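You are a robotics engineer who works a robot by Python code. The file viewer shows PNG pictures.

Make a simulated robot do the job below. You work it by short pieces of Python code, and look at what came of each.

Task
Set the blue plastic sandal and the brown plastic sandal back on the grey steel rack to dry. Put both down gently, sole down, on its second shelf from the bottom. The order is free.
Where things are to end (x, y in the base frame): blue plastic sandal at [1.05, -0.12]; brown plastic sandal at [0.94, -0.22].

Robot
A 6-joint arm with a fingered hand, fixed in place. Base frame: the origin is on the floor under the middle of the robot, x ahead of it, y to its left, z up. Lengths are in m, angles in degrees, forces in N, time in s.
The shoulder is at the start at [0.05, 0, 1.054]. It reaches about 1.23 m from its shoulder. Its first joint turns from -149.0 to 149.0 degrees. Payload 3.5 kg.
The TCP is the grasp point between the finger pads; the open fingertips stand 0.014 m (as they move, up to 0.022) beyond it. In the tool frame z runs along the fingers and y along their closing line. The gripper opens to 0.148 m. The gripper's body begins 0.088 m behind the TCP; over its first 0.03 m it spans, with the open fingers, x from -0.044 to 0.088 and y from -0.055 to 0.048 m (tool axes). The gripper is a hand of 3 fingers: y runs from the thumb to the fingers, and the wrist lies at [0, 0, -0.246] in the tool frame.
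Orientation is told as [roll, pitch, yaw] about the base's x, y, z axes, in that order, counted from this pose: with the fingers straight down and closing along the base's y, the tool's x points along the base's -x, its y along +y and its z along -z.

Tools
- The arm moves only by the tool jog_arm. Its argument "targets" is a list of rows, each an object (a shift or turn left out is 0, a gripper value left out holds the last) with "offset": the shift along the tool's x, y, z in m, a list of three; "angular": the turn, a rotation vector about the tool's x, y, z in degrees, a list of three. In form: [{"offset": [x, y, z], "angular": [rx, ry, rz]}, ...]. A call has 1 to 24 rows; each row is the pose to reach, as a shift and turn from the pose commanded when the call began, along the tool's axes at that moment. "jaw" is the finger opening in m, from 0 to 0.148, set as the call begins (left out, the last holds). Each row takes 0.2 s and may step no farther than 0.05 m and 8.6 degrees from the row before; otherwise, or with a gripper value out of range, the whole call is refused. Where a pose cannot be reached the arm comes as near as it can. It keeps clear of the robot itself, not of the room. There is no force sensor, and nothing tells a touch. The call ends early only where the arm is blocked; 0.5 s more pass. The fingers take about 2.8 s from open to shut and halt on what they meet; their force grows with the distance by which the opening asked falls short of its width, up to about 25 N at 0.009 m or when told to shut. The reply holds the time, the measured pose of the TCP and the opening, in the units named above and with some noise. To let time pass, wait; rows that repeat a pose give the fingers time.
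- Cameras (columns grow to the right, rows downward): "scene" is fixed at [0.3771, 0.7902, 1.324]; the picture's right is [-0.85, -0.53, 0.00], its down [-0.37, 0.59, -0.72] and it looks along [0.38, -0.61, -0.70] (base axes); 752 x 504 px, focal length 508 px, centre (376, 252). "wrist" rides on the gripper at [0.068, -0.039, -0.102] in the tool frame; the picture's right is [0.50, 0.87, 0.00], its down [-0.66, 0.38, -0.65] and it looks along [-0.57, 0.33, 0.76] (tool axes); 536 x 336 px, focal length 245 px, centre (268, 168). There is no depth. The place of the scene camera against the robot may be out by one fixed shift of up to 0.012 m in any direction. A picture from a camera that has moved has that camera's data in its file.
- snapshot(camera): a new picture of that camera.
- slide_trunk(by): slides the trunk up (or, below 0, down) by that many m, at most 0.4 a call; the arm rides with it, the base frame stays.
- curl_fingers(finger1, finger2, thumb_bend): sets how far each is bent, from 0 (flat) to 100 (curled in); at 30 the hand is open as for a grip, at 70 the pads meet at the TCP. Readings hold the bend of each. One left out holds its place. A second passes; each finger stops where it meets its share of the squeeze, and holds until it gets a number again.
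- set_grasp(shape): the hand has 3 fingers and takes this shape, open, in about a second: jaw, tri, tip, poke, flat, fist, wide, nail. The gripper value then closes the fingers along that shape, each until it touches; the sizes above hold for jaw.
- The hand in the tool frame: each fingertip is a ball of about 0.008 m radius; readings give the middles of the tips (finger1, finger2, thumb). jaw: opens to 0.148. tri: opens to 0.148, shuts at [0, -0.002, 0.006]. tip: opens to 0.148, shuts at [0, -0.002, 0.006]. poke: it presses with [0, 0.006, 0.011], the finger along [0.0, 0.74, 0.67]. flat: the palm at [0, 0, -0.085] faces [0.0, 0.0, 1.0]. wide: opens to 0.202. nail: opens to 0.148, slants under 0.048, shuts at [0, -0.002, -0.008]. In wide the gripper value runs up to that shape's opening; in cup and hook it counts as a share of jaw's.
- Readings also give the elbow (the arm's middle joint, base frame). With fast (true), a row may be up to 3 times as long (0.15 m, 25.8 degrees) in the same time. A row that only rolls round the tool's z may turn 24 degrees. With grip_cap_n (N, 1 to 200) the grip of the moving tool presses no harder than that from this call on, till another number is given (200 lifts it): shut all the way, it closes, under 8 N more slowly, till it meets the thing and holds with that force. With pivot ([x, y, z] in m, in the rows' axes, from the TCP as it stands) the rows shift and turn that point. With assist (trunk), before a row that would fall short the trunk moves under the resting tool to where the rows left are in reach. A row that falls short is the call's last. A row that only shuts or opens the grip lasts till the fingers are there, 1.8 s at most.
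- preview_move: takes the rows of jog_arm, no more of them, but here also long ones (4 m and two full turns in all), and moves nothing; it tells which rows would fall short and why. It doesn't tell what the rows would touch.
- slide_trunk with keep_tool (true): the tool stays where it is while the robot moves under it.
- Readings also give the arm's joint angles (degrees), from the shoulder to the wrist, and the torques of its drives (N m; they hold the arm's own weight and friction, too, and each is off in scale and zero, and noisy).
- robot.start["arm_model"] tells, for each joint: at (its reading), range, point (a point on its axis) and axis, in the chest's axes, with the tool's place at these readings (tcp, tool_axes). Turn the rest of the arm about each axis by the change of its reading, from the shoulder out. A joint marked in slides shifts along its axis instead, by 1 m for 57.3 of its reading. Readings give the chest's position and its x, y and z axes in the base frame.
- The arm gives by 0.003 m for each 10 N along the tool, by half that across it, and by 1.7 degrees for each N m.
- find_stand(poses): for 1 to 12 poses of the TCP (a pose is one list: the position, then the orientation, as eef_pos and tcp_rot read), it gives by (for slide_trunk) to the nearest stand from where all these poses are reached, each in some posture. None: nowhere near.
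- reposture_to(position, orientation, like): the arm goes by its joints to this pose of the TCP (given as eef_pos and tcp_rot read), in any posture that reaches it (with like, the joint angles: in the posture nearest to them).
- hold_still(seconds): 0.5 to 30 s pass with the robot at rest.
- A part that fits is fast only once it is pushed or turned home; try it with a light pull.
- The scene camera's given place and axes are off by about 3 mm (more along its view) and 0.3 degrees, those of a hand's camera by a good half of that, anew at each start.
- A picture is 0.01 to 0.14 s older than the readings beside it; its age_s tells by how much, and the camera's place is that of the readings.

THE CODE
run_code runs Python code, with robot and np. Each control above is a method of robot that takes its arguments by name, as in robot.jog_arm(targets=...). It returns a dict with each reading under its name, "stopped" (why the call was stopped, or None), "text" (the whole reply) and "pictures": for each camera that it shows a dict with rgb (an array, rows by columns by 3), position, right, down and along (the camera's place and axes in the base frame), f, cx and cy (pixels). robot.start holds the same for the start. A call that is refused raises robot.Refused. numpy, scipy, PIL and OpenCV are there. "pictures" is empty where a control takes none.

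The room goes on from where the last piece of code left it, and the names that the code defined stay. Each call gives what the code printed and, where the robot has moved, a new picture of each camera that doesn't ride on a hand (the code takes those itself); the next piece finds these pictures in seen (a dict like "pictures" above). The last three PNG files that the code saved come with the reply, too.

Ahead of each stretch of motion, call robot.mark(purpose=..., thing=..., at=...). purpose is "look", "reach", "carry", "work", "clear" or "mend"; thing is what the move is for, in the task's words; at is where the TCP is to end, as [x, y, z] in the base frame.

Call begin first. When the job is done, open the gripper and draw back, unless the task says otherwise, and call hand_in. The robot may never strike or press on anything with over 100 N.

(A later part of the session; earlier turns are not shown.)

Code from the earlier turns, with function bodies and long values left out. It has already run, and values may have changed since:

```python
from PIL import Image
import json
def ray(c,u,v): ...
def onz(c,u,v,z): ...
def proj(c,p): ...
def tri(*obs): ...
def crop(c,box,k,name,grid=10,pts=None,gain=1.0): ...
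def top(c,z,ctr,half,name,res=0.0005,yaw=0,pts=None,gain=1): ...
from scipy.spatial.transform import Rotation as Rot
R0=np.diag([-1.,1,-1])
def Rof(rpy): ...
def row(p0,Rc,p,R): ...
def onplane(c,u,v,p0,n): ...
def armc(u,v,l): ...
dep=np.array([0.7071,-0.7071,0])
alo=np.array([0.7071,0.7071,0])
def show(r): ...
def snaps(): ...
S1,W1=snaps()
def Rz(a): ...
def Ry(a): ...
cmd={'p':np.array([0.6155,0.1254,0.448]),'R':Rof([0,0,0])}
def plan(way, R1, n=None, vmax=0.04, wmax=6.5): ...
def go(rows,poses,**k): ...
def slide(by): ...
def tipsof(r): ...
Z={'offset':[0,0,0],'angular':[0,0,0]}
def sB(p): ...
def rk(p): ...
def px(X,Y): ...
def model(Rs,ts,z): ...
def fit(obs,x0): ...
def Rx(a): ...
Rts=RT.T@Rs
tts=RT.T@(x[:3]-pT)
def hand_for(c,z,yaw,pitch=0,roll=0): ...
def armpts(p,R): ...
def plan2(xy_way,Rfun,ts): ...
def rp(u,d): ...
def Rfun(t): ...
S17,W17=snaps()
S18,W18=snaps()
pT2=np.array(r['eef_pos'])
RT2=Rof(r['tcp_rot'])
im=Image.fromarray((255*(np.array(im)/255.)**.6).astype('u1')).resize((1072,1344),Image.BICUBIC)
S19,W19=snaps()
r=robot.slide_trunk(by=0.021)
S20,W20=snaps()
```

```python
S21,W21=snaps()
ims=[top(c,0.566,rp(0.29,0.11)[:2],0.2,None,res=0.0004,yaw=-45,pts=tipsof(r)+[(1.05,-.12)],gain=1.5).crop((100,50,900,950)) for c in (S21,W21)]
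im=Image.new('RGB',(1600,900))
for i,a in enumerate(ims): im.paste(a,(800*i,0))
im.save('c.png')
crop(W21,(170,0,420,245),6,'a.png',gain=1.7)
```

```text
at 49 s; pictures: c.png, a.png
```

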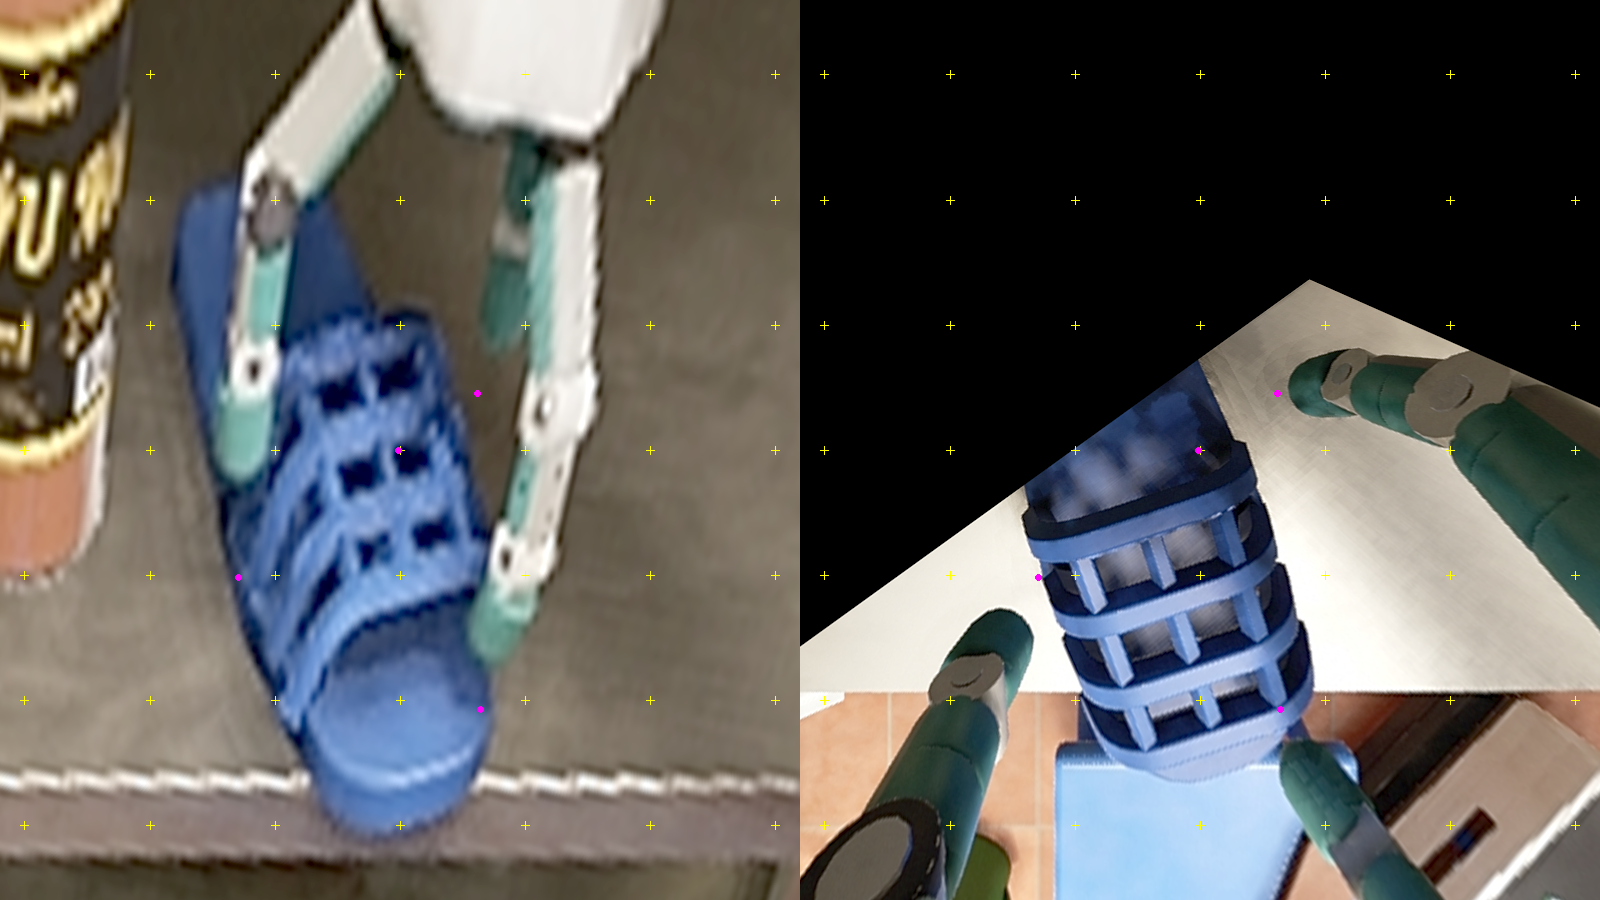

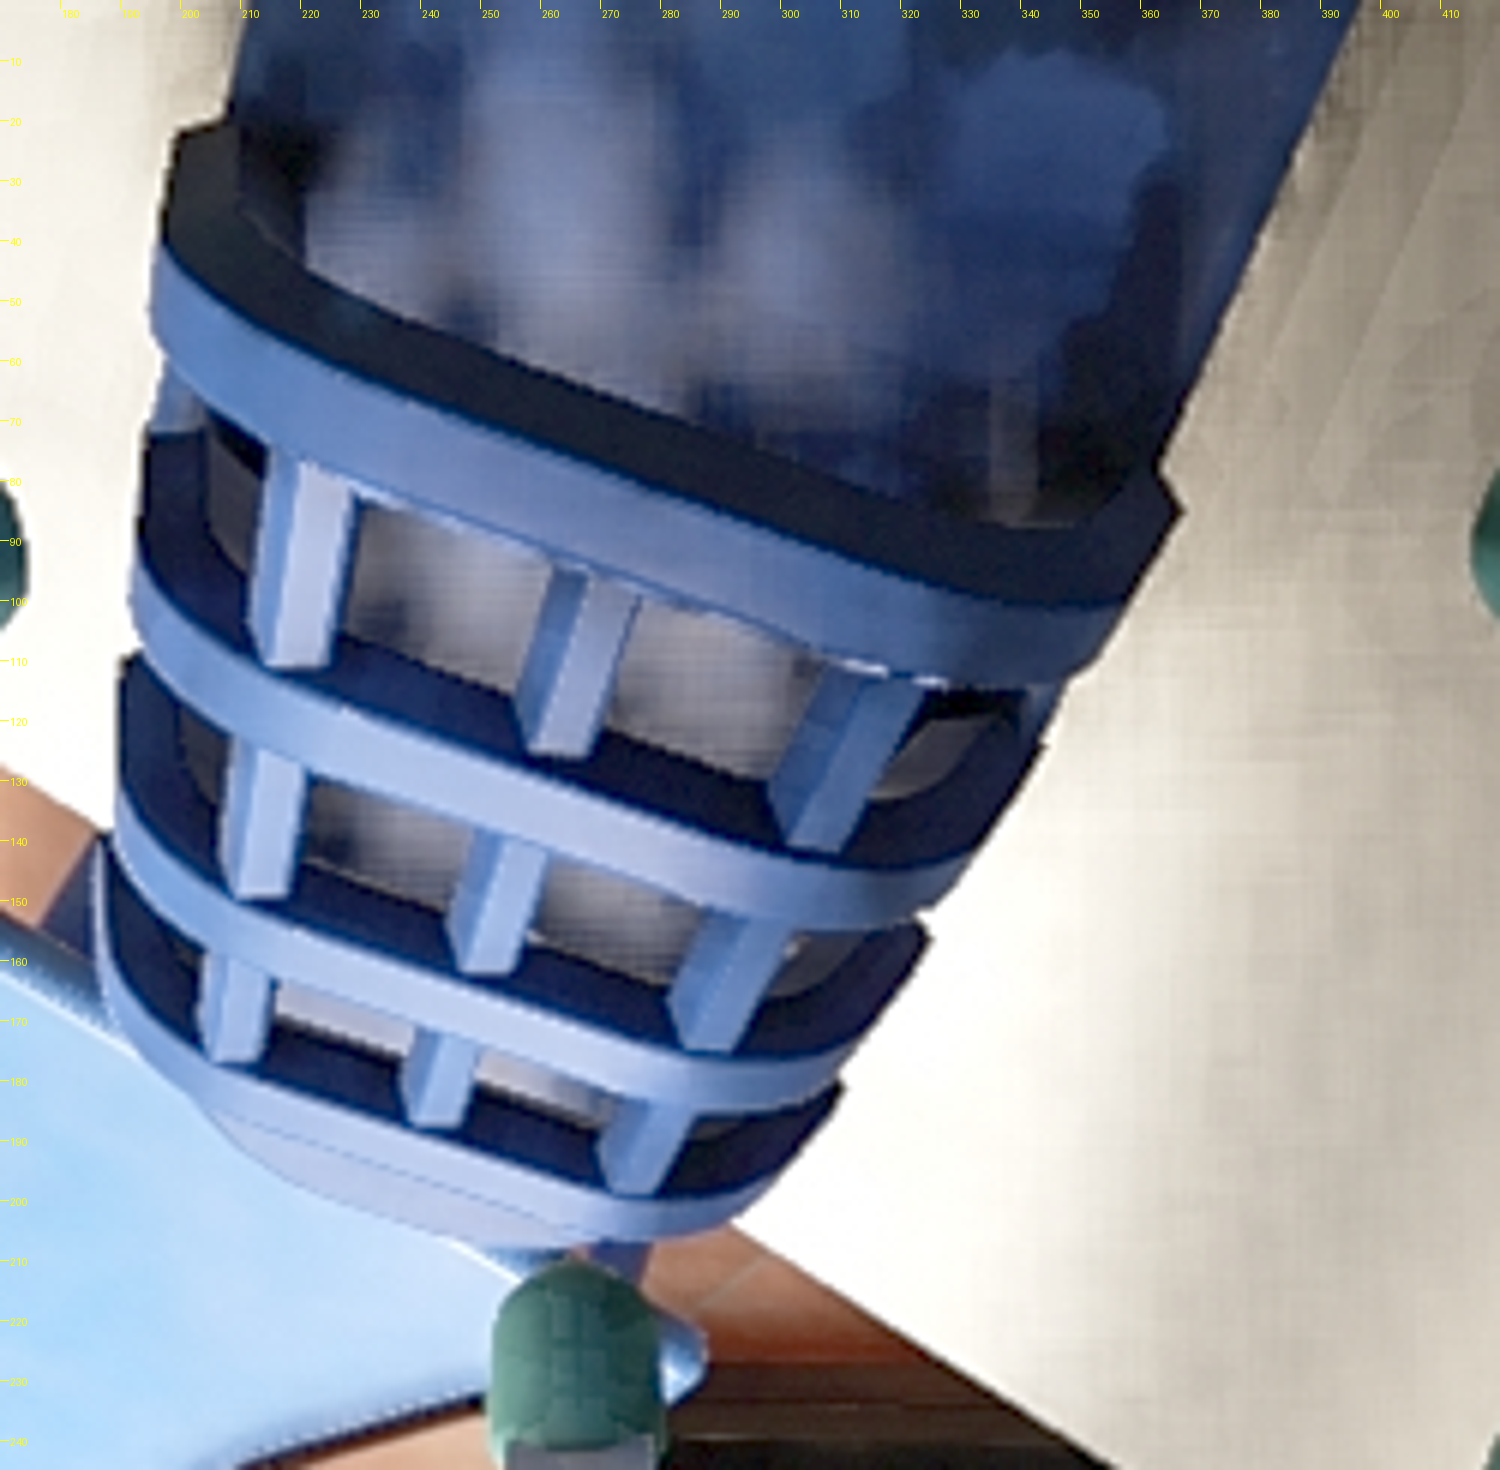

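```python
import re
def pv_tips(off):
    t=robot.preview_move(targets=[{'offset':off,'angular':[0,0,0]}])['text']
    return np.array(json.loads(re.search(r'frame\): (\[\[.*\]\])',t).group(1))),t
def read_cmd(ft):
    T0,t=pv_tips([0,0,0]); print(t)
    A=np.array([(pv_tips([float(v) for v in 2*e])[0]-T0).mean(0)/2 for e in np.eye(3)]).T
    U,_,Vt=np.linalg.svd(A); R=U@Vt
    return (T0-np.array(ft)@R.T).mean(0),R
pc,Rc_=read_cmd(r['fingertips'])
print(pc,Rot.from_matrix(Rc_@R0).as_euler('xyz',degrees=True),'wrist z',pc[2]-0.246*Rc_[2,2])
print(r['eef_pos'],r['tcp_rot'])
```

```text
every row is in reach
fingertips at the last pose, as now bent (base frame): [[1.045, -0.158, 0.587], [0.953, -0.069, 0.591], [1.059, -0.038, 0.604]]
Traceback (most recent call last):
  File "code34", line 11, in <module>
    pc,Rc_=read_cmd(r['fingertips'])
           ~~~~~~~~^^^^^^^^^^^^^^^^^
  File "code34", line 8, in read_cmd
    A=np.array([(pv_tips([float(v) for v in 2*e])[0]-T0).mean(0)/2 for e in np.eye(3)]).T
                 ~~~~~~~^^^^^^^^^^^^^^^^^^^^^^^^^
  File "code34", line 4, in pv_tips
    t=robot.preview_move(targets=[{'offset':off,'angular':[0,0,0]}])['text']
      ~~~~~~~~~~~~~~~~~~^^^^^^^^^^^^^^^^^^^^^^^^^^^^^^^^^^^^^^^^^^^^
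Refused: 2.0 is not a number from -1.5 to 1.5
at 49 s; pictures: scene
```

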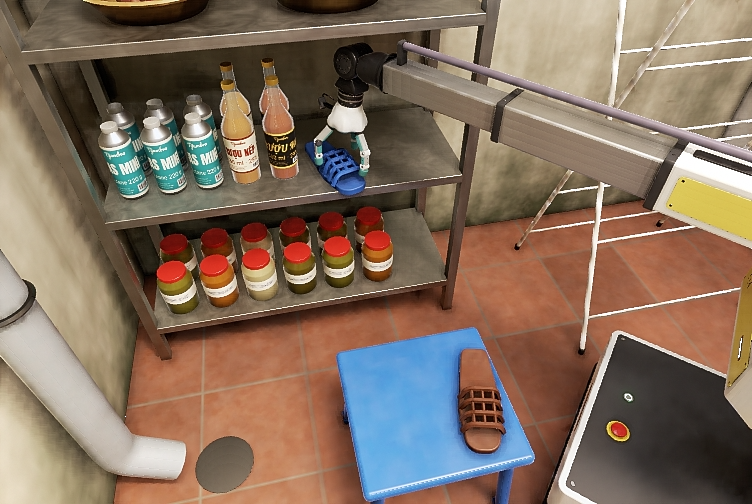

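```python
def read_cmd(ft):
    T0,t=pv_tips([0,0,0])
    A=np.array([(pv_tips([float(v) for v in 1.4*e])[0]-T0).mean(0)/1.4 for e in np.eye(3)]).T
    U,_,Vt=np.linalg.svd(A); R=U@Vt
    return (T0-np.array(ft)@R.T).mean(0),R
pc,Rc_=read_cmd(r['fingertips'])
print(pc,Rot.from_matrix(Rc_@R0).as_euler('xyz',degrees=True),'wrist z',pc[2]-0.246*Rc_[2,2])
print(r['eef_pos'],r['tcp_rot'])
cmd['p'],cmd['R']=pc.copy(),Rc_.copy()
cS=rp(0.319,0.099); psiS=135+15.5
def sS(p): return np.round(Rz(-psiS)@(p-cS)-[0,0,0.55],4)
OPEN=np.array([[0.071,0.041,0.006],[-0.071,0.041,0.006],[0,-0.082,0.006]])
Rq=Rof([0,0,96]); th=cS+Rz(psiS)@np.array([-0.016,-0.056,0]); q=th-Rq@OPEN[2]; q[2]=0.597
print('tcp',q,rk(q),armpts(q,Rq),'thumb',rk(th),'bottle gap',np.hypot(rk(th)[0]-0.443,rk(th)[1]-0.119)-0.036-0.011)
rows,poses=plan([q],Rq,n=12)
for i,(p,R) in enumerate(poses):
    a=min(1,max(0,(0.2*(i+1)-0.25)/0.9)); ft=np.array(r['fingertips'])*(1-a)+OPEN*a
    print(i,[sS(p+R@t) for t in ft])
print(robot.preview_move(targets=rows)['text'])
```

```text
[ 1.0212 -0.0829  0.6012] [ -8.9953  -1.5572 140.3286] wrist z 0.8440687324980324
[1.0213, -0.0837, 0.6006] [-9.0, -1.8, 140.1]
tcp [ 1.0225 -0.0601  0.597 ] [0.3135 0.0478 0.597 ] {'wrist': array([0.3135, 0.0478, 0.843 ]), 'r': np.float64(0.9744), 'bracket': array([ 0.2267, -0.0383,  0.919 ]), 'postgap': 0.205, 'cam': array([0.2989, 0.139 , 0.707 ])} thumb [0.3772 0.0995 0.    ] bottle gap 0.02162863833706744
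0 [array([-0.0152,  0.0662,  0.0376]), array([0.1065, 0.0326, 0.0409]), array([ 0.0292, -0.0461,  0.0533])]
1 [array([-0.0135,  0.0671,  0.0375]), array([0.1098, 0.0298, 0.0409]), array([ 0.0267, -0.0504,  0.0532])]
2 [array([-0.0104,  0.0685,  0.0373]), array([0.1144, 0.0248, 0.0411]), array([ 0.0224, -0.056 ,  0.0529])]
3 [array([-0.0057,  0.0703,  0.0372]), array([0.1193, 0.0175, 0.0413]), array([ 0.0165, -0.0611,  0.052 ])]
4 [array([0.0003, 0.0722, 0.0373]), array([0.1241, 0.0083, 0.0416]), array([ 0.0092, -0.0655,  0.0508])]
5 [array([0.0076, 0.0738, 0.0377]), array([ 0.1275, -0.0022,  0.0419]), array([ 0.0017, -0.0676,  0.0491])]
6 [array([0.0164, 0.0748, 0.0385]), array([ 0.1281, -0.0128,  0.042 ]), array([-0.0037, -0.0655,  0.0471])]
7 [array([0.0248, 0.075 , 0.0395]), array([ 0.1279, -0.0226,  0.0421]), array([-0.0082, -0.063 ,  0.0453])]
8 [array([0.0322, 0.0747, 0.0405]), array([ 0.1272, -0.0309,  0.0421]), array([-0.0117, -0.0603,  0.0439])]
9 [array([0.038 , 0.074 , 0.0413]), array([ 0.1263, -0.0372,  0.0421]), array([-0.0142, -0.0581,  0.0429])]
10 [array([0.0417, 0.0735, 0.0419]), array([ 0.1256, -0.0411,  0.0421]), array([-0.0155, -0.0565,  0.0423])]
11 [array([0.0429, 0.0732, 0.0421]), array([ 0.1254, -0.0424,  0.0421]), array([-0.016 , -0.056 ,  0.0421])]
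every row is in reach
fingertips at the last pose, as now bent (base frame): [[0.986, -0.131, 0.592], [0.983, -0.003, 0.591], [1.081, -0.054, 0.591]]
at 49 s; pictures: scene
```

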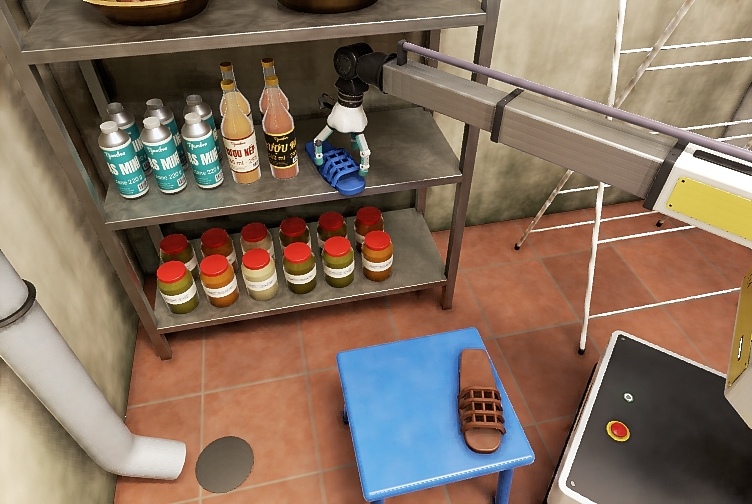

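```python
def bias(rows,poses,dz):
    n=len(poses); out=[]
    for i,(p,R) in enumerate(poses): out.append((p+[0,0,dz*(i+1)/n],R))
    return [row(cmd['p'],cmd['R'],p,R) for p,R in out],out
rows,poses=bias(*plan([q],Rq,n=12),-0.0012)
assert robot.preview_move(targets=rows)['text'].startswith('every')
robot.mark(purpose='mend',thing='blue plastic sandal',at=[float(q[0]),float(q[1]),0.569])
r=go(rows,poses,jaw=0.148)
S22,W22=snaps()
print([sS(t) for t in tipsof(r)])
ims=[top(c,0.566,rp(0.29,0.11)[:2],0.2,None,res=0.0004,yaw=-45,pts=tipsof(r)+model(Rz(psiS),cS,0),gain=1.5).crop((100,50,900,950)) for c in (S22,W22)]
im=Image.new('RGB',(1600,900))
for i,a in enumerate(ims): im.paste(a,(800*i,0))
im.save('c.png')
```

```text
None
t: 51.6
eef_pos: [1.022, -0.061, 0.5975]
tcp_rot: [-0.2, 0.0, 95.9]
gripper_width: 0.1477
shape: jaw
bend: [30.0, 30.0, 30.0]
fingertips: [[0.0705, 0.0408, 0.0058], [-0.071, 0.0416, 0.0064], [0.0, -0.0815, 0.0056]]
joint angles: [3.5, 0.0, 15.8, 14.8, 0.0, -89.8, 170.6]
joint torques: [0.29, 0.02, -0.19, 0.13, 0.0, 0.07, -0.03]
elbow: [0.9217, -0.0521, 0.8396]
joints allow a turn about the tool's z of: [0.0, -340.0]
trunk travel left (down, up): [-0.358, 0.612]
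chest position: [0.0, -0.0004, 0.8427]
chest axes: [[1.0, 0.0, -0.0001], [0.0, 1.0, 0.0], [0.0001, 0.0, 1.0]]
[array([0.0432, 0.0737, 0.0416]), array([ 0.1258, -0.0412,  0.041 ]), array([-0.0157, -0.0546,  0.0422])]
at 52 s; pictures: scene, c.png
```

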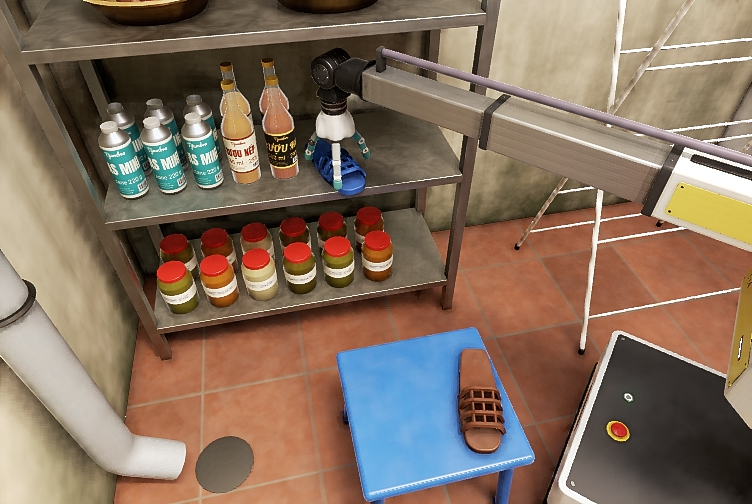

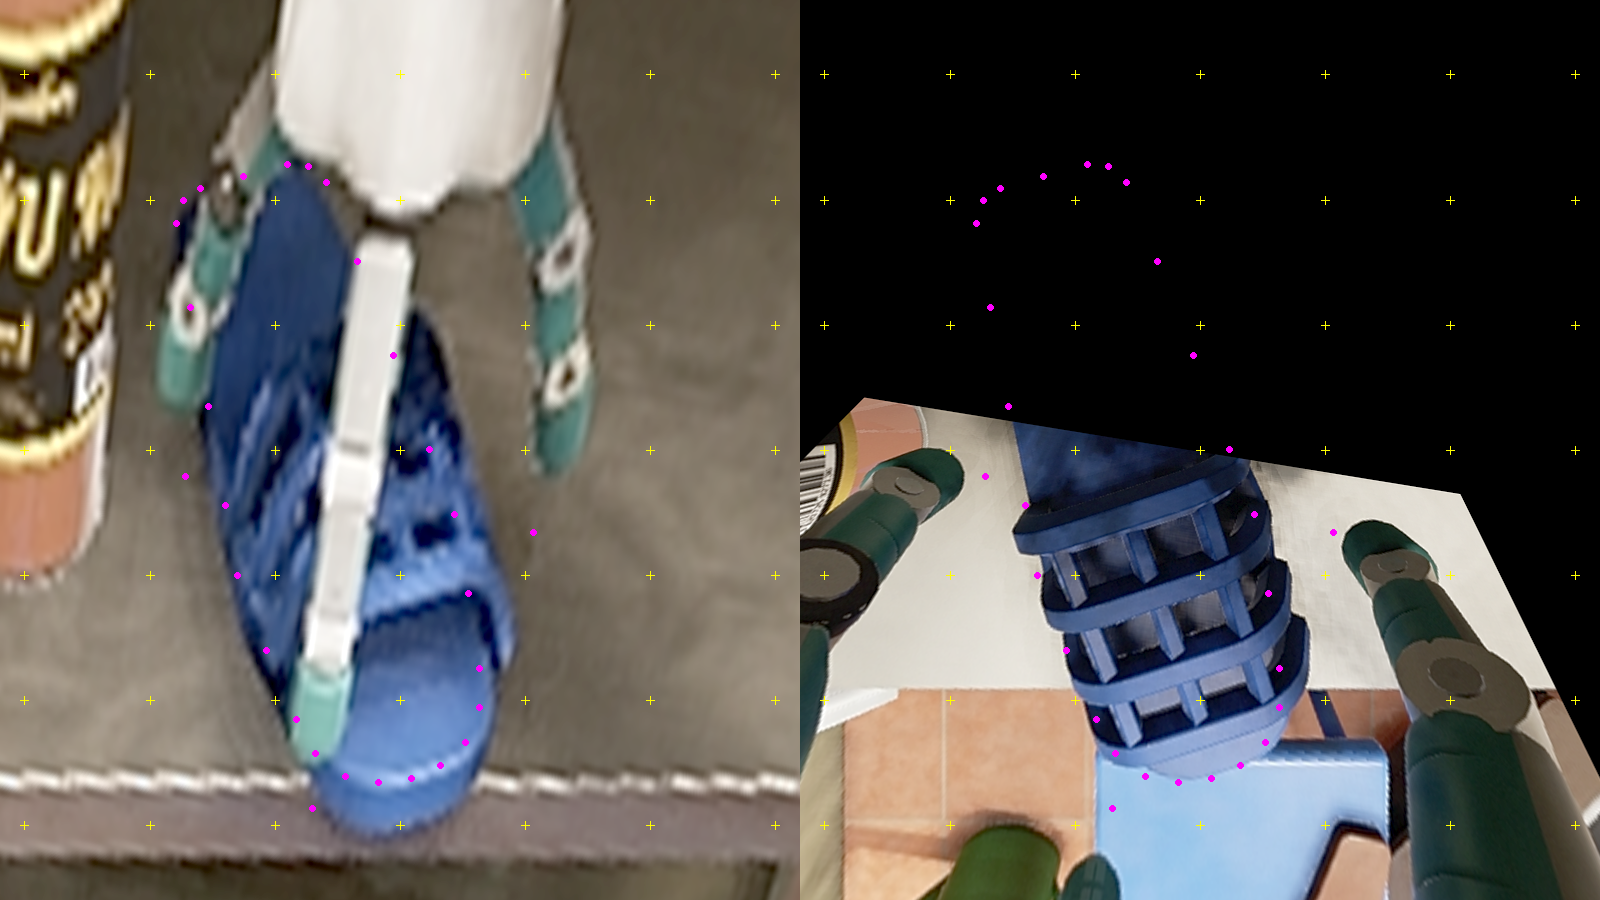

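```python
r=slide(-0.029); print([sS(t) for t in tipsof(r)])
p0=cmd['p'].copy()
du=[-0.002,-0.006,-0.012,-0.019,-0.026,-0.031,-0.034,-0.035,-0.035,-0.035,-0.032]
dd=[ 0.0  , 0.0005,0.001, 0.002, 0.003, 0.005, 0.009, 0.013, 0.016, 0.0175,0.0145]
poses=[(p0+alo*a+dep*b,cmd['R']) for a,b in zip(du,dd)]
rows=[row(p0,cmd['R'],p,R) for p,R in poses]
pv=robot.preview_move(targets=rows)['text']; print(pv); assert pv.startswith('every')
robot.mark(purpose='mend',thing='blue plastic sandal',at=[float(v) for v in poses[-1][0]])
r=go(rows,poses)
S23,W23=snaps()
ims=[top(c,0.566,rp(0.29,0.11)[:2],0.2,None,res=0.0004,yaw=-45,pts=tipsof(r)+model(Rz(135),np.array([1.05,-.12,0]),0),gain=1.5).crop((100,50,900,950)) for c in (S23,W23)]
im=Image.new('RGB',(1600,900))
for i,a in enumerate(ims): im.paste(a,(800*i,0))
im.save('c.png')
```

```text
None
t: 52.6
eef_pos: [1.0232, -0.0607, 0.5666]
tcp_rot: [-0.3, 0.1, 95.9]
gripper_width: 0.1477
shape: jaw
bend: [30.0, 30.0, 30.0]
fingertips: [[0.0705, 0.0408, 0.0058], [-0.071, 0.0416, 0.0064], [0.0, -0.0815, 0.0056]]
joint angles: [3.5, 0.0, 15.8, 14.8, 0.0, -89.8, 170.6]
joint torques: [-0.03, 0.02, -0.09, 0.07, 0.0, 0.04, 0.01]
elbow: [0.9228, -0.0555, 0.8154]
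trunk travel left (down, up): [-0.329, 0.641]
chest position: [0.0004, 0.001, 0.814]
chest axes: [[1.0, 0.0, 0.0], [0.0, 1.0, 0.0], [0.0, 0.0, 1.0]]
[array([0.0423, 0.0729, 0.0107]), array([ 0.1249, -0.042 ,  0.0099]), array([-0.0166, -0.0555,  0.0114])]
every row is in reach
fingertips at the last pose, as now bent (base frame): [[0.977, -0.168, 0.562], [0.962, -0.027, 0.562], [1.092, -0.084, 0.562]]
None
t: 55.1
eef_pos: [1.0099, -0.0926, 0.5687]
tcp_rot: [-0.3, 0.1, 95.9]
gripper_width: 0.1477
shape: jaw
bend: [30.0, 29.0, 30.0]
fingertips: [[0.0705, 0.0408, 0.0058], [-0.071, 0.0416, 0.0064], [0.0, -0.0815, 0.0056]]
joint angles: [5.5, 0.0, 15.5, 14.5, 0.0, -89.8, 168.6]
joint torques: [-0.39, 0.02, -0.27, -0.16, -0.03, 0.05, 0.04]
elbow: [0.9087, -0.0824, 0.8133]
joints allow a turn about the tool's z of: [0.0, -340.0]
trunk travel left (down, up): [-0.329, 0.641]
chest position: [0.0004, 0.001, 0.8141]
chest axes: [[1.0, -0.0001, 0.0], [0.0001, 1.0, -0.0001], [0.0, 0.0001, 1.0]]
at 55 s; pictures: scene, c.png
```

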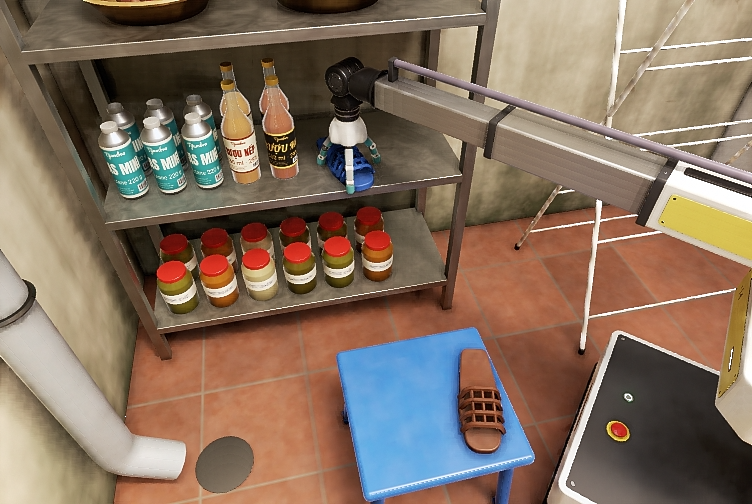

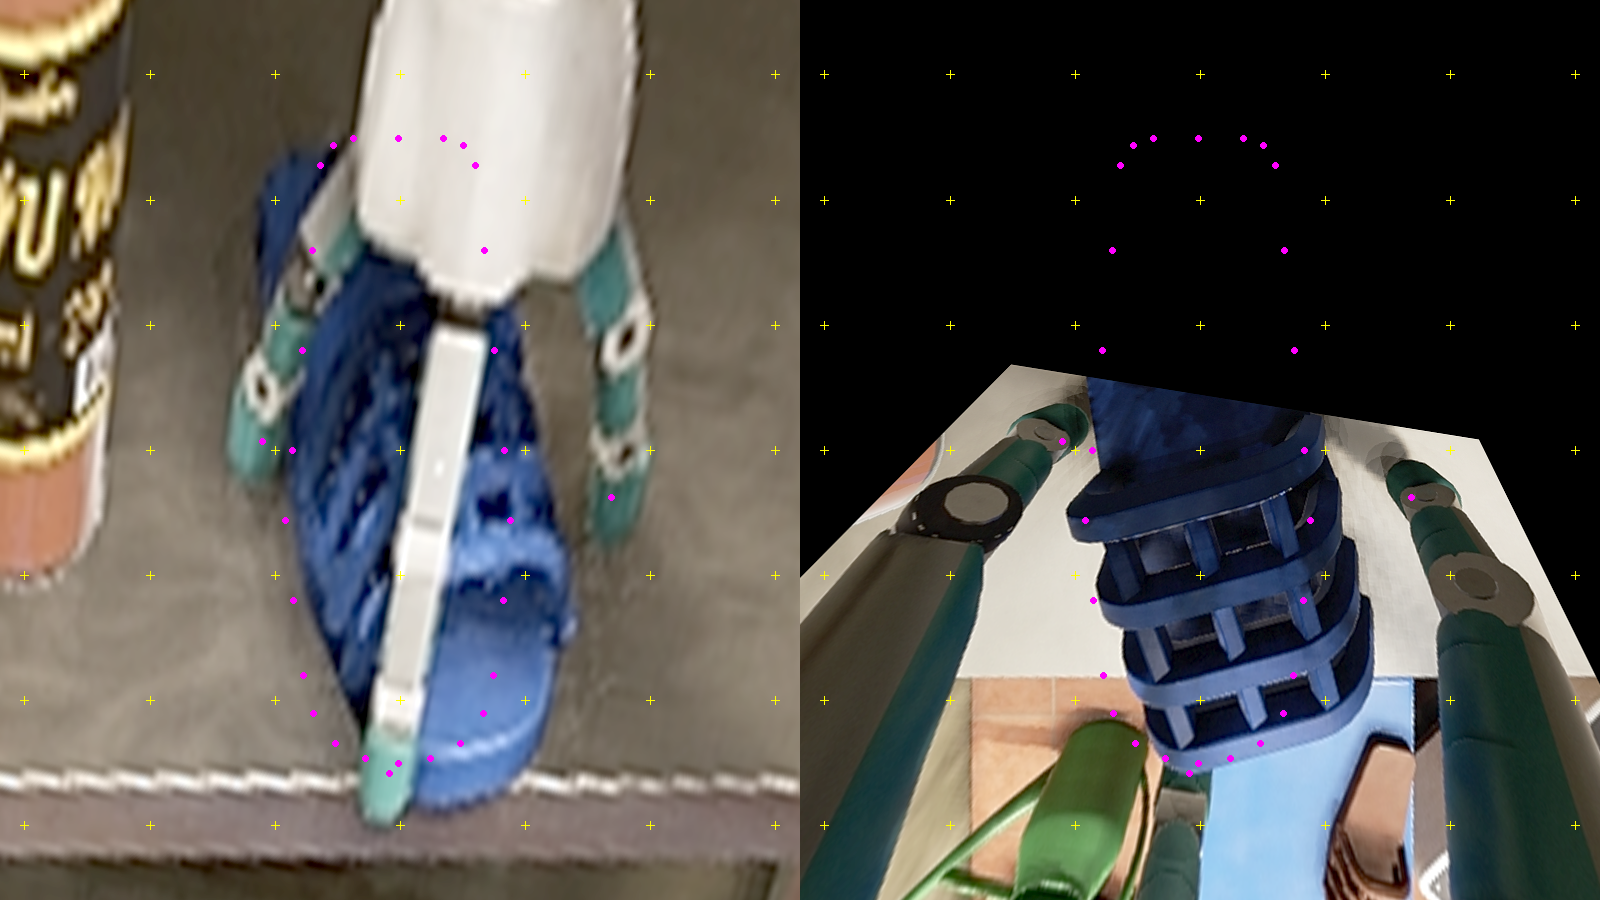

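```python
robot.mark(purpose='clear',thing='blue plastic sandal',at=[1.01,-0.093,0.624])
r=slide(0.056)
print(armpts(np.array(r['eef_pos']),Rof(r['tcp_rot'])))
S24,W24=snaps()
cR=np.array([0.4965,0.1755,0]); psiR=118.7
a=top(S24,0.3155,cR[:2],0.16,None,res=0.0003,yaw=psiR,pts=model(Rz(psiR),cR,0),gain=1.3).crop((233,0,833,1066))
b=top(W1,0.314,cR[:2],0.16,None,res=0.0003,yaw=psiR,pts=model(Rz(psiR),cR,0),gain=1.3).crop((233,0,833,1066))
im=Image.new('RGB',(1200,1066)); im.paste(a,(0,0)); im.paste(b,(600,0)); im.save('c.png')
crop(S24,(260,0,480,215),6,'b.png',gain=1.3)
```

```text
None
t: 56.4
eef_pos: [1.0106, -0.0917, 0.6246]
tcp_rot: [-0.3, 0.1, 95.9]
gripper_width: 0.1477
shape: jaw
bend: [30.0, 29.0, 30.0]
fingertips: [[0.0705, 0.0408, 0.0058], [-0.071, 0.0416, 0.0064], [0.0, -0.0815, 0.0056]]
joint angles: [5.5, 0.0, 15.5, 14.5, 0.0, -89.8, 168.6]
joint torques: [0.17, 0.02, 0.01, 0.11, -0.01, 0.03, 0.01]
elbow: [0.9122, -0.082, 0.8686]
trunk travel left (down, up): [-0.385, 0.585]
chest position: [0.0009, -0.0001, 0.87]
chest axes: [[1.0, 0.0, 0.0], [0.0, 1.0, 0.0], [0.0, 0.0, 1.0]]
{'wrist': array([0.282 , 0.0606, 0.8706]), 'r': np.float64(0.9636), 'bracket': array([ 0.1982, -0.0284,  0.9466]), 'postgap': 0.181, 'cam': array([0.2677, 0.1523, 0.735 ])}
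at 56 s; pictures: scene, c.png, b.png
```

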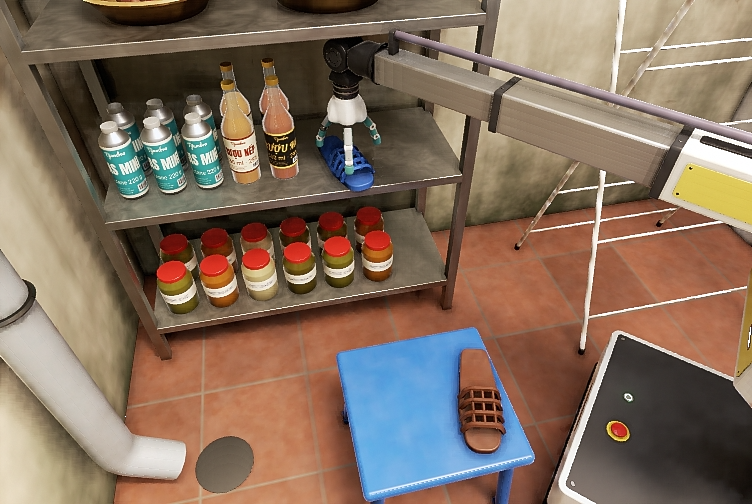

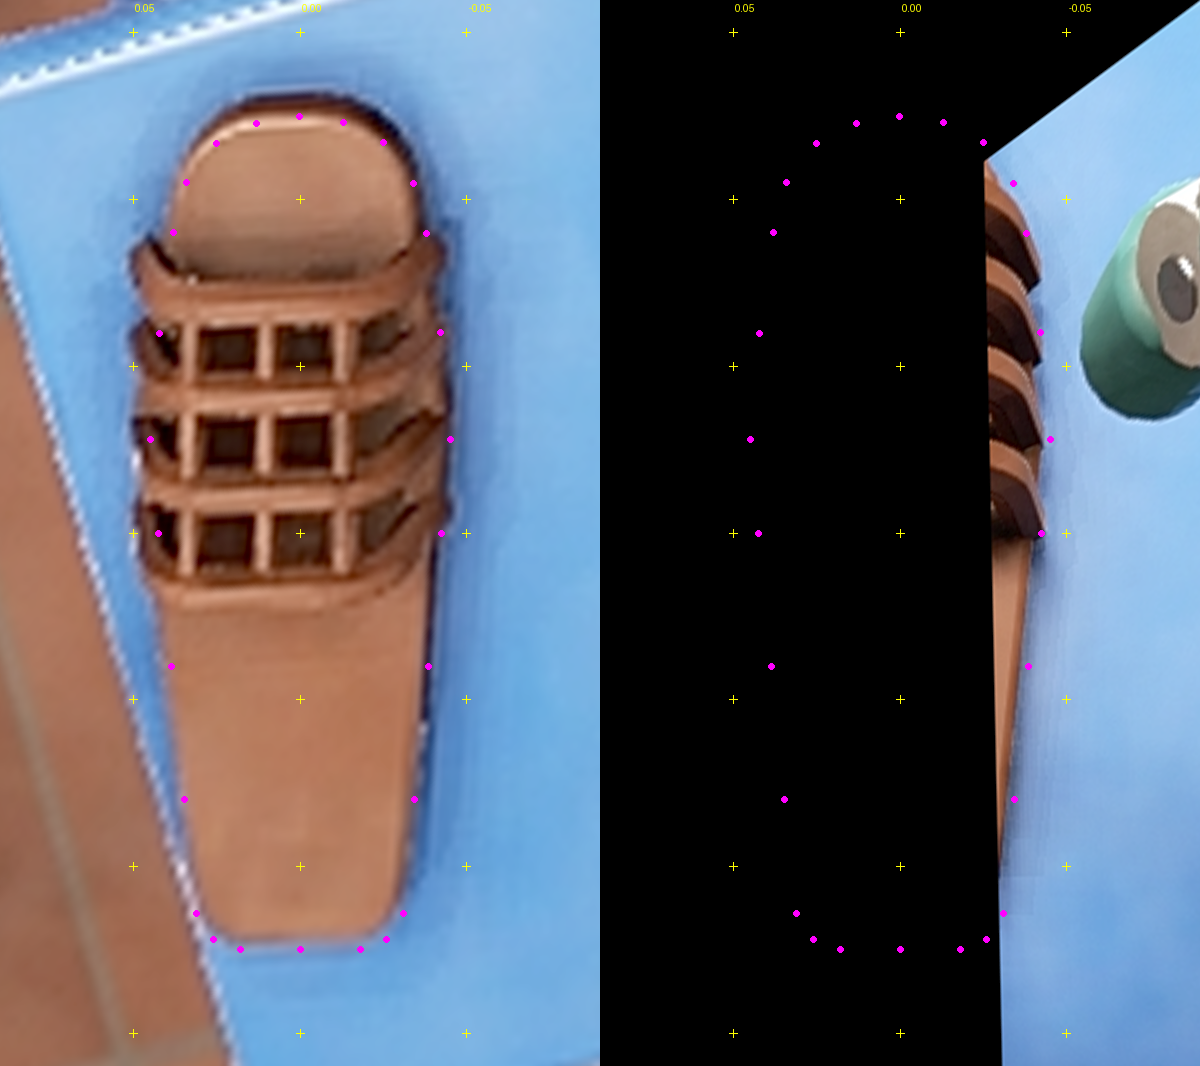

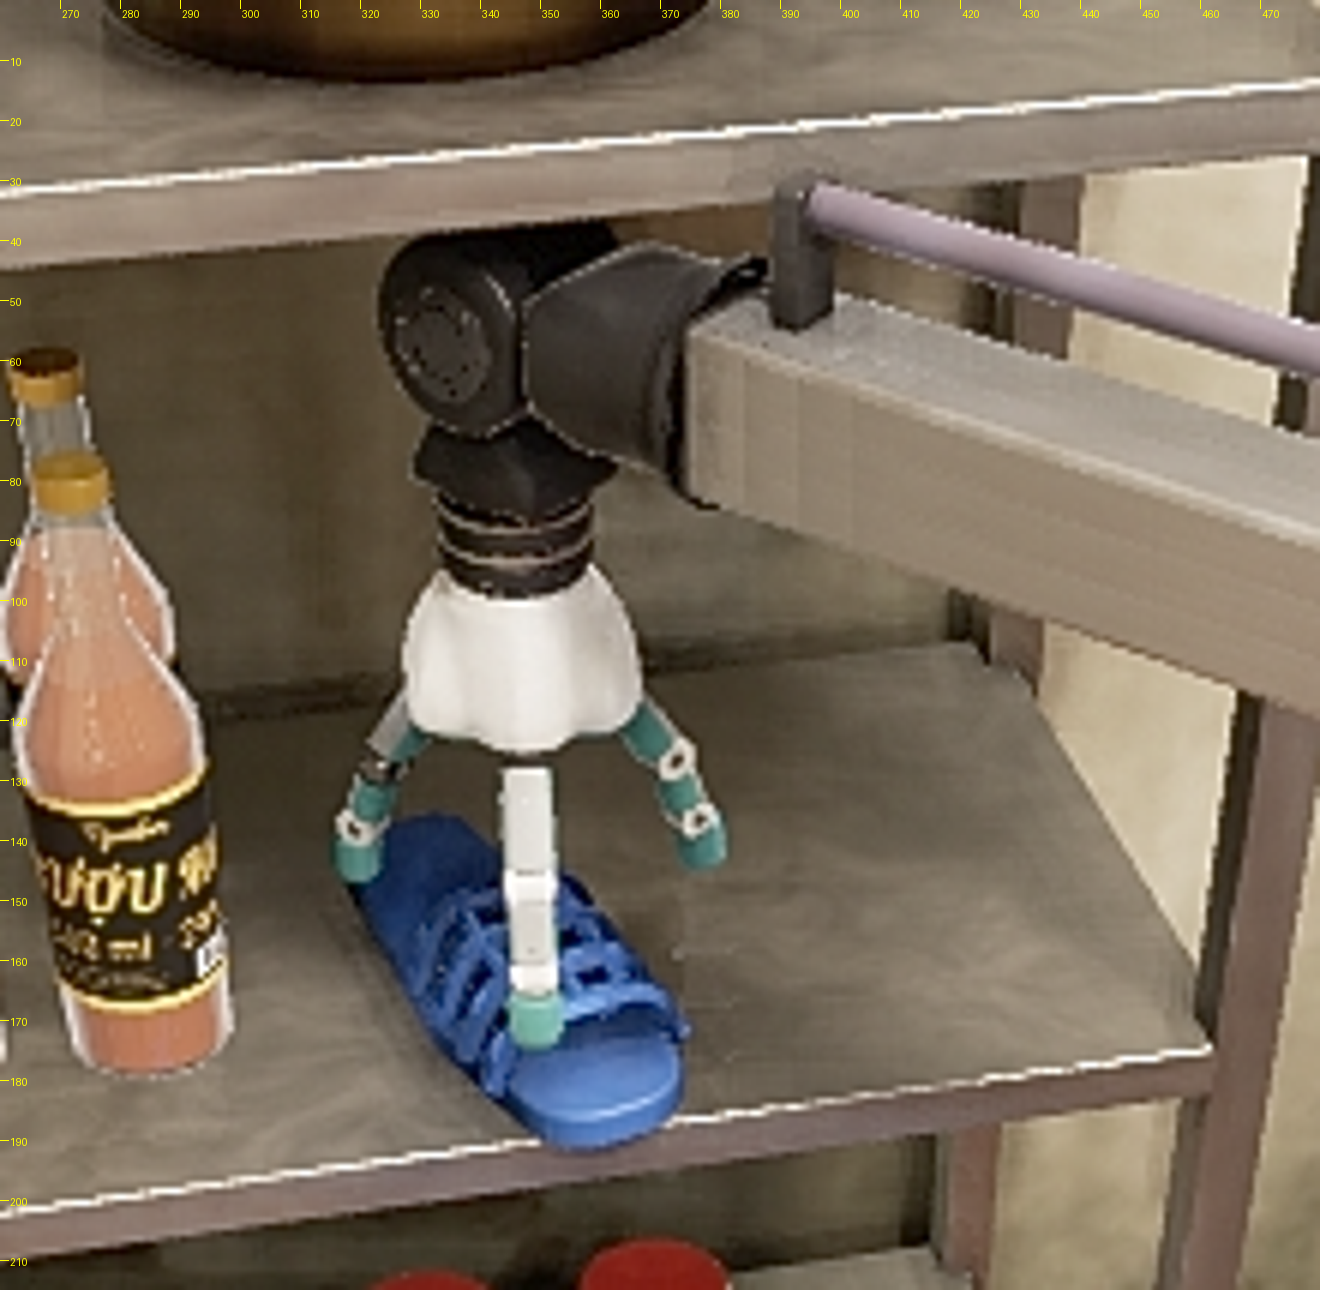

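```python
cR=cR+Rz(psiR)@np.array([0.002,0.003,0]); psiR=119.1
def sR(p): return np.round(Rz(-psiR)@(p-cR),4)
gR=cR+Rz(psiR)@np.array([0.048,-0.022,0]); RgR=Rz(psiR)@Ry(2.0)@Rz(9.5)@R0
def az(p): return np.degrees(np.arctan2(p[1],p[0]-0.05))
def plan3(goal,R1,n):
    # straight line; the yaw keeps step with the arm's bearing, so the last joint hardly turns
    p0,Rc=cmd['p'],cmd['R']; zw=p0[2]-0.246*Rc[2,2]; rv=Rot.from_matrix(R1@Rc.T).as_rotvec(); rows=[];poses=[]
    for i in range(1,n+1):
        t=0.5-0.5*np.cos(np.pi*i/n); xy=p0[:2]+t*(goal[:2]-p0[:2]); k=(az(xy)-az(p0))/(az(goal)-az(p0))
        R=Rot.from_rotvec(rv*k).as_matrix()@Rc; p=np.r_[xy,zw+0.246*R[2,2]]; rows.append(row(p0,Rc,p,R)); poses.append((p,R))
    return rows,poses
rows,poses=plan3(gR,RgR,21)
print(gR,max(np.linalg.norm(poses[i+1][0]-poses[i][0]) for i in range(20)))
pv=robot.preview_move(targets=rows)['text']; print(pv); assert pv.startswith('every')
robot.mark(purpose='reach',thing='brown plastic sandal',at=[float(gR[0]),float(gR[1]),0.3355])
r=go(rows,poses,grip_cap_n=12)
S25,W25=snaps()
top(W25,0.316,cR[:2],0.16,'b.png',res=0.0003,yaw=psiR,pts=tipsof(r)+model(Rz(psiR),cR,0),gain=1.3)
print([sR(t) for t in tipsof(r)])
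```

```text
[0.4888 0.2285 0.    ] 0.04577266951349133
every row is in reach
fingertips at the last pose, as now bent (base frame): [[0.501, 0.148, 0.621], [0.413, 0.259, 0.616], [0.553, 0.28, 0.618]]
None
t: 60.9
eef_pos: [0.4901, 0.2286, 0.6249]
tcp_rot: [0.2, 1.8, 128.6]
gripper_width: 0.1477
shape: jaw
bend: [30.0, 29.0, 30.0]
fingertips: [[0.0705, 0.0408, 0.0058], [-0.071, 0.0416, 0.0064], [0.0, -0.0815, 0.0056]]
joint angles: [-28.5, 0.0, 2.0, 1.1, -1.9, -89.9, 169.9]
joint torques: [0.54, 0.02, 0.48, 0.52, 0.04, 0.03, 0.0]
elbow: [0.3962, 0.187, 0.869]
joints allow a turn about the tool's z of: [0.0, -340.0]
trunk travel left (down, up): [-0.385, 0.585]
chest position: [0.0009, 0.0, 0.87]
chest axes: [[1.0, 0.0, 0.0], [0.0, 1.0, -0.0001], [0.0, 0.0001, 1.0]]
[array([-0.0289,  0.0054,  0.6215]), array([0.1104, 0.0295, 0.6164]), array([ 0.0608, -0.1036,  0.619 ])]
at 61 s; pictures: scene, b.png
```

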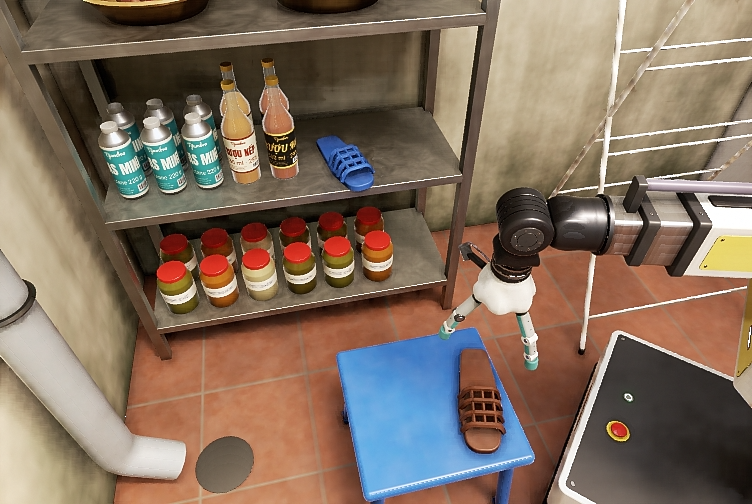

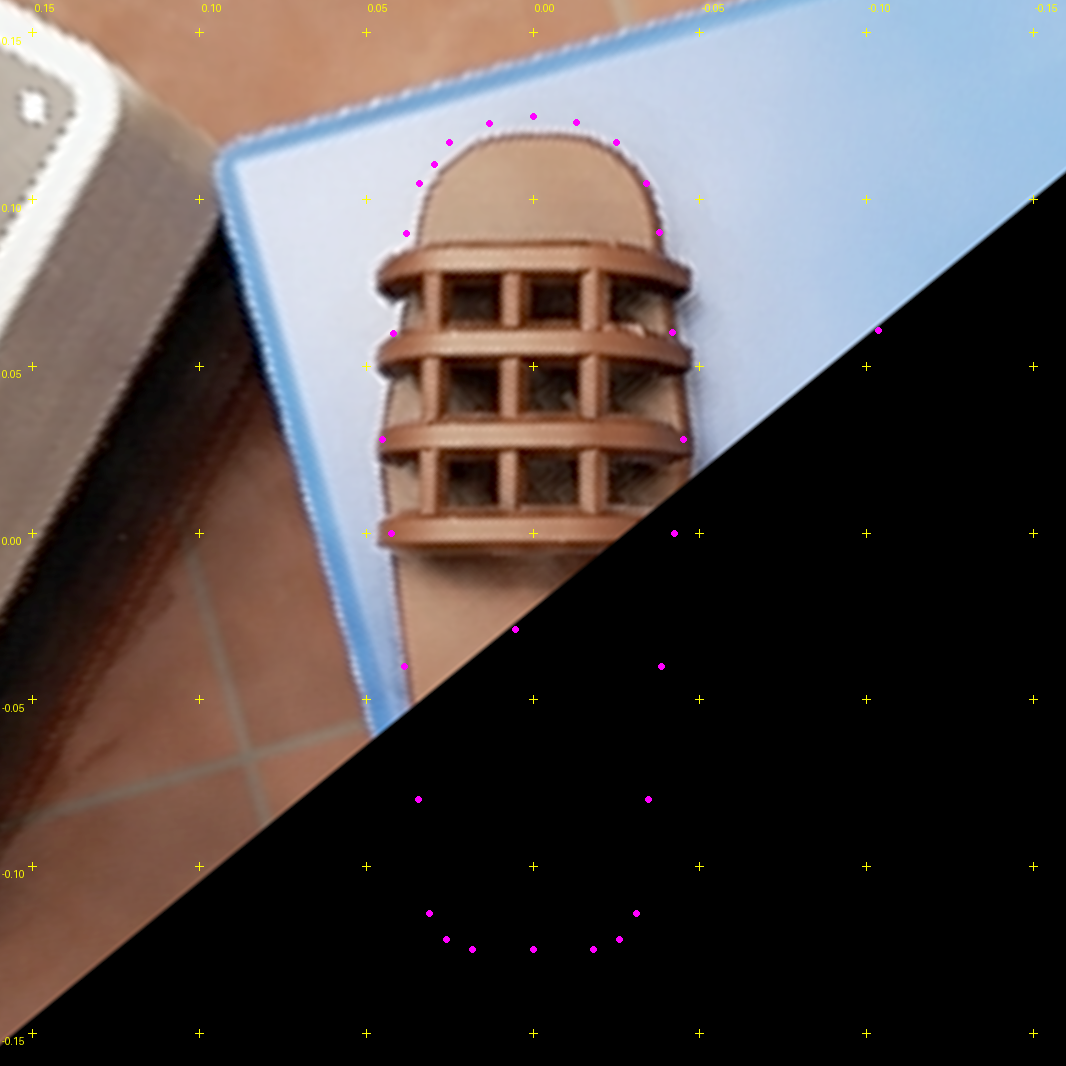

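```python
cR=cR+Rz(psiR)@np.array([-0.003,-0.001,0])
r=slide(-0.289)
S26,W26=snaps(); r26=r
print([sR(t) for t in tipsof(r)])
r=robot.curl_fingers(finger1=59,finger2=56,thumb_bend=51); print(r['stopped']); show(r)
S27,W27=snaps()
print([sR(t) for t in tipsof(r)])
crop(W26,(100,0,480,260),4,'a.png',gain=1.4)
crop(W27,(100,0,480,260),4,'b.png',gain=1.4)
```

```text
None
t: 64.5
eef_pos: [0.4881, 0.2306, 0.3349]
tcp_rot: [0.3, 1.8, 128.6]
gripper_width: 0.1477
shape: jaw
bend: [30.0, 29.0, 30.0]
fingertips: [[0.0705, 0.0408, 0.0058], [-0.071, 0.0416, 0.0064], [0.0, -0.0815, 0.0056]]
joint angles: [-28.5, 0.0, 2.0, 1.2, -1.8, -89.9, 169.9]
joint torques: [0.4, 0.02, 0.12, 0.2, 0.0, 0.02, -0.01]
elbow: [0.3965, 0.1876, 0.5792]
trunk travel left (down, up): [-0.096, 0.874]
chest position: [0.0002, -0.0, 0.5801]
chest axes: [[1.0, 0.0, 0.0], [0.0, 1.0, -0.0001], [0.0, 0.0001, 1.0]]
[array([-0.0232,  0.0072,  0.3315]), array([0.1161, 0.0313, 0.3265]), array([ 0.0665, -0.1018,  0.3289])]
None
t: 65.8
eef_pos: [0.489, 0.2282, 0.3359]
tcp_rot: [0.6, 1.2, 128.7]
gripper_width: 0.0934
shape: fingers
bend: [41.0, 37.0, 34.0]
fingertips: [[0.0522, 0.0291, 0.0114], [-0.0596, 0.0333, 0.0093], [0.0011, -0.0662, 0.0102]]
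joint angles: [-28.3, 0.0, 2.1, 1.2, -1.3, -90.4, 169.6]
joint torques: [-0.51, 0.02, 0.46, 0.51, 0.29, 0.37, 0.03]
elbow: [0.399, 0.1873, 0.5792]
trunk travel left (down, up): [-0.096, 0.874]
chest position: [0.0001, -0.0002, 0.5806]
chest axes: [[1.0, -0.0002, 0.0003], [0.0002, 1.0, 0.0001], [-0.0003, -0.0001, 1.0]]
[array([-0.0059, -0.001 ,  0.3259]), array([0.1037, 0.0218, 0.3257]), array([ 0.0604, -0.0864,  0.325 ])]
at 66 s; pictures: scene, a.png, b.png
```

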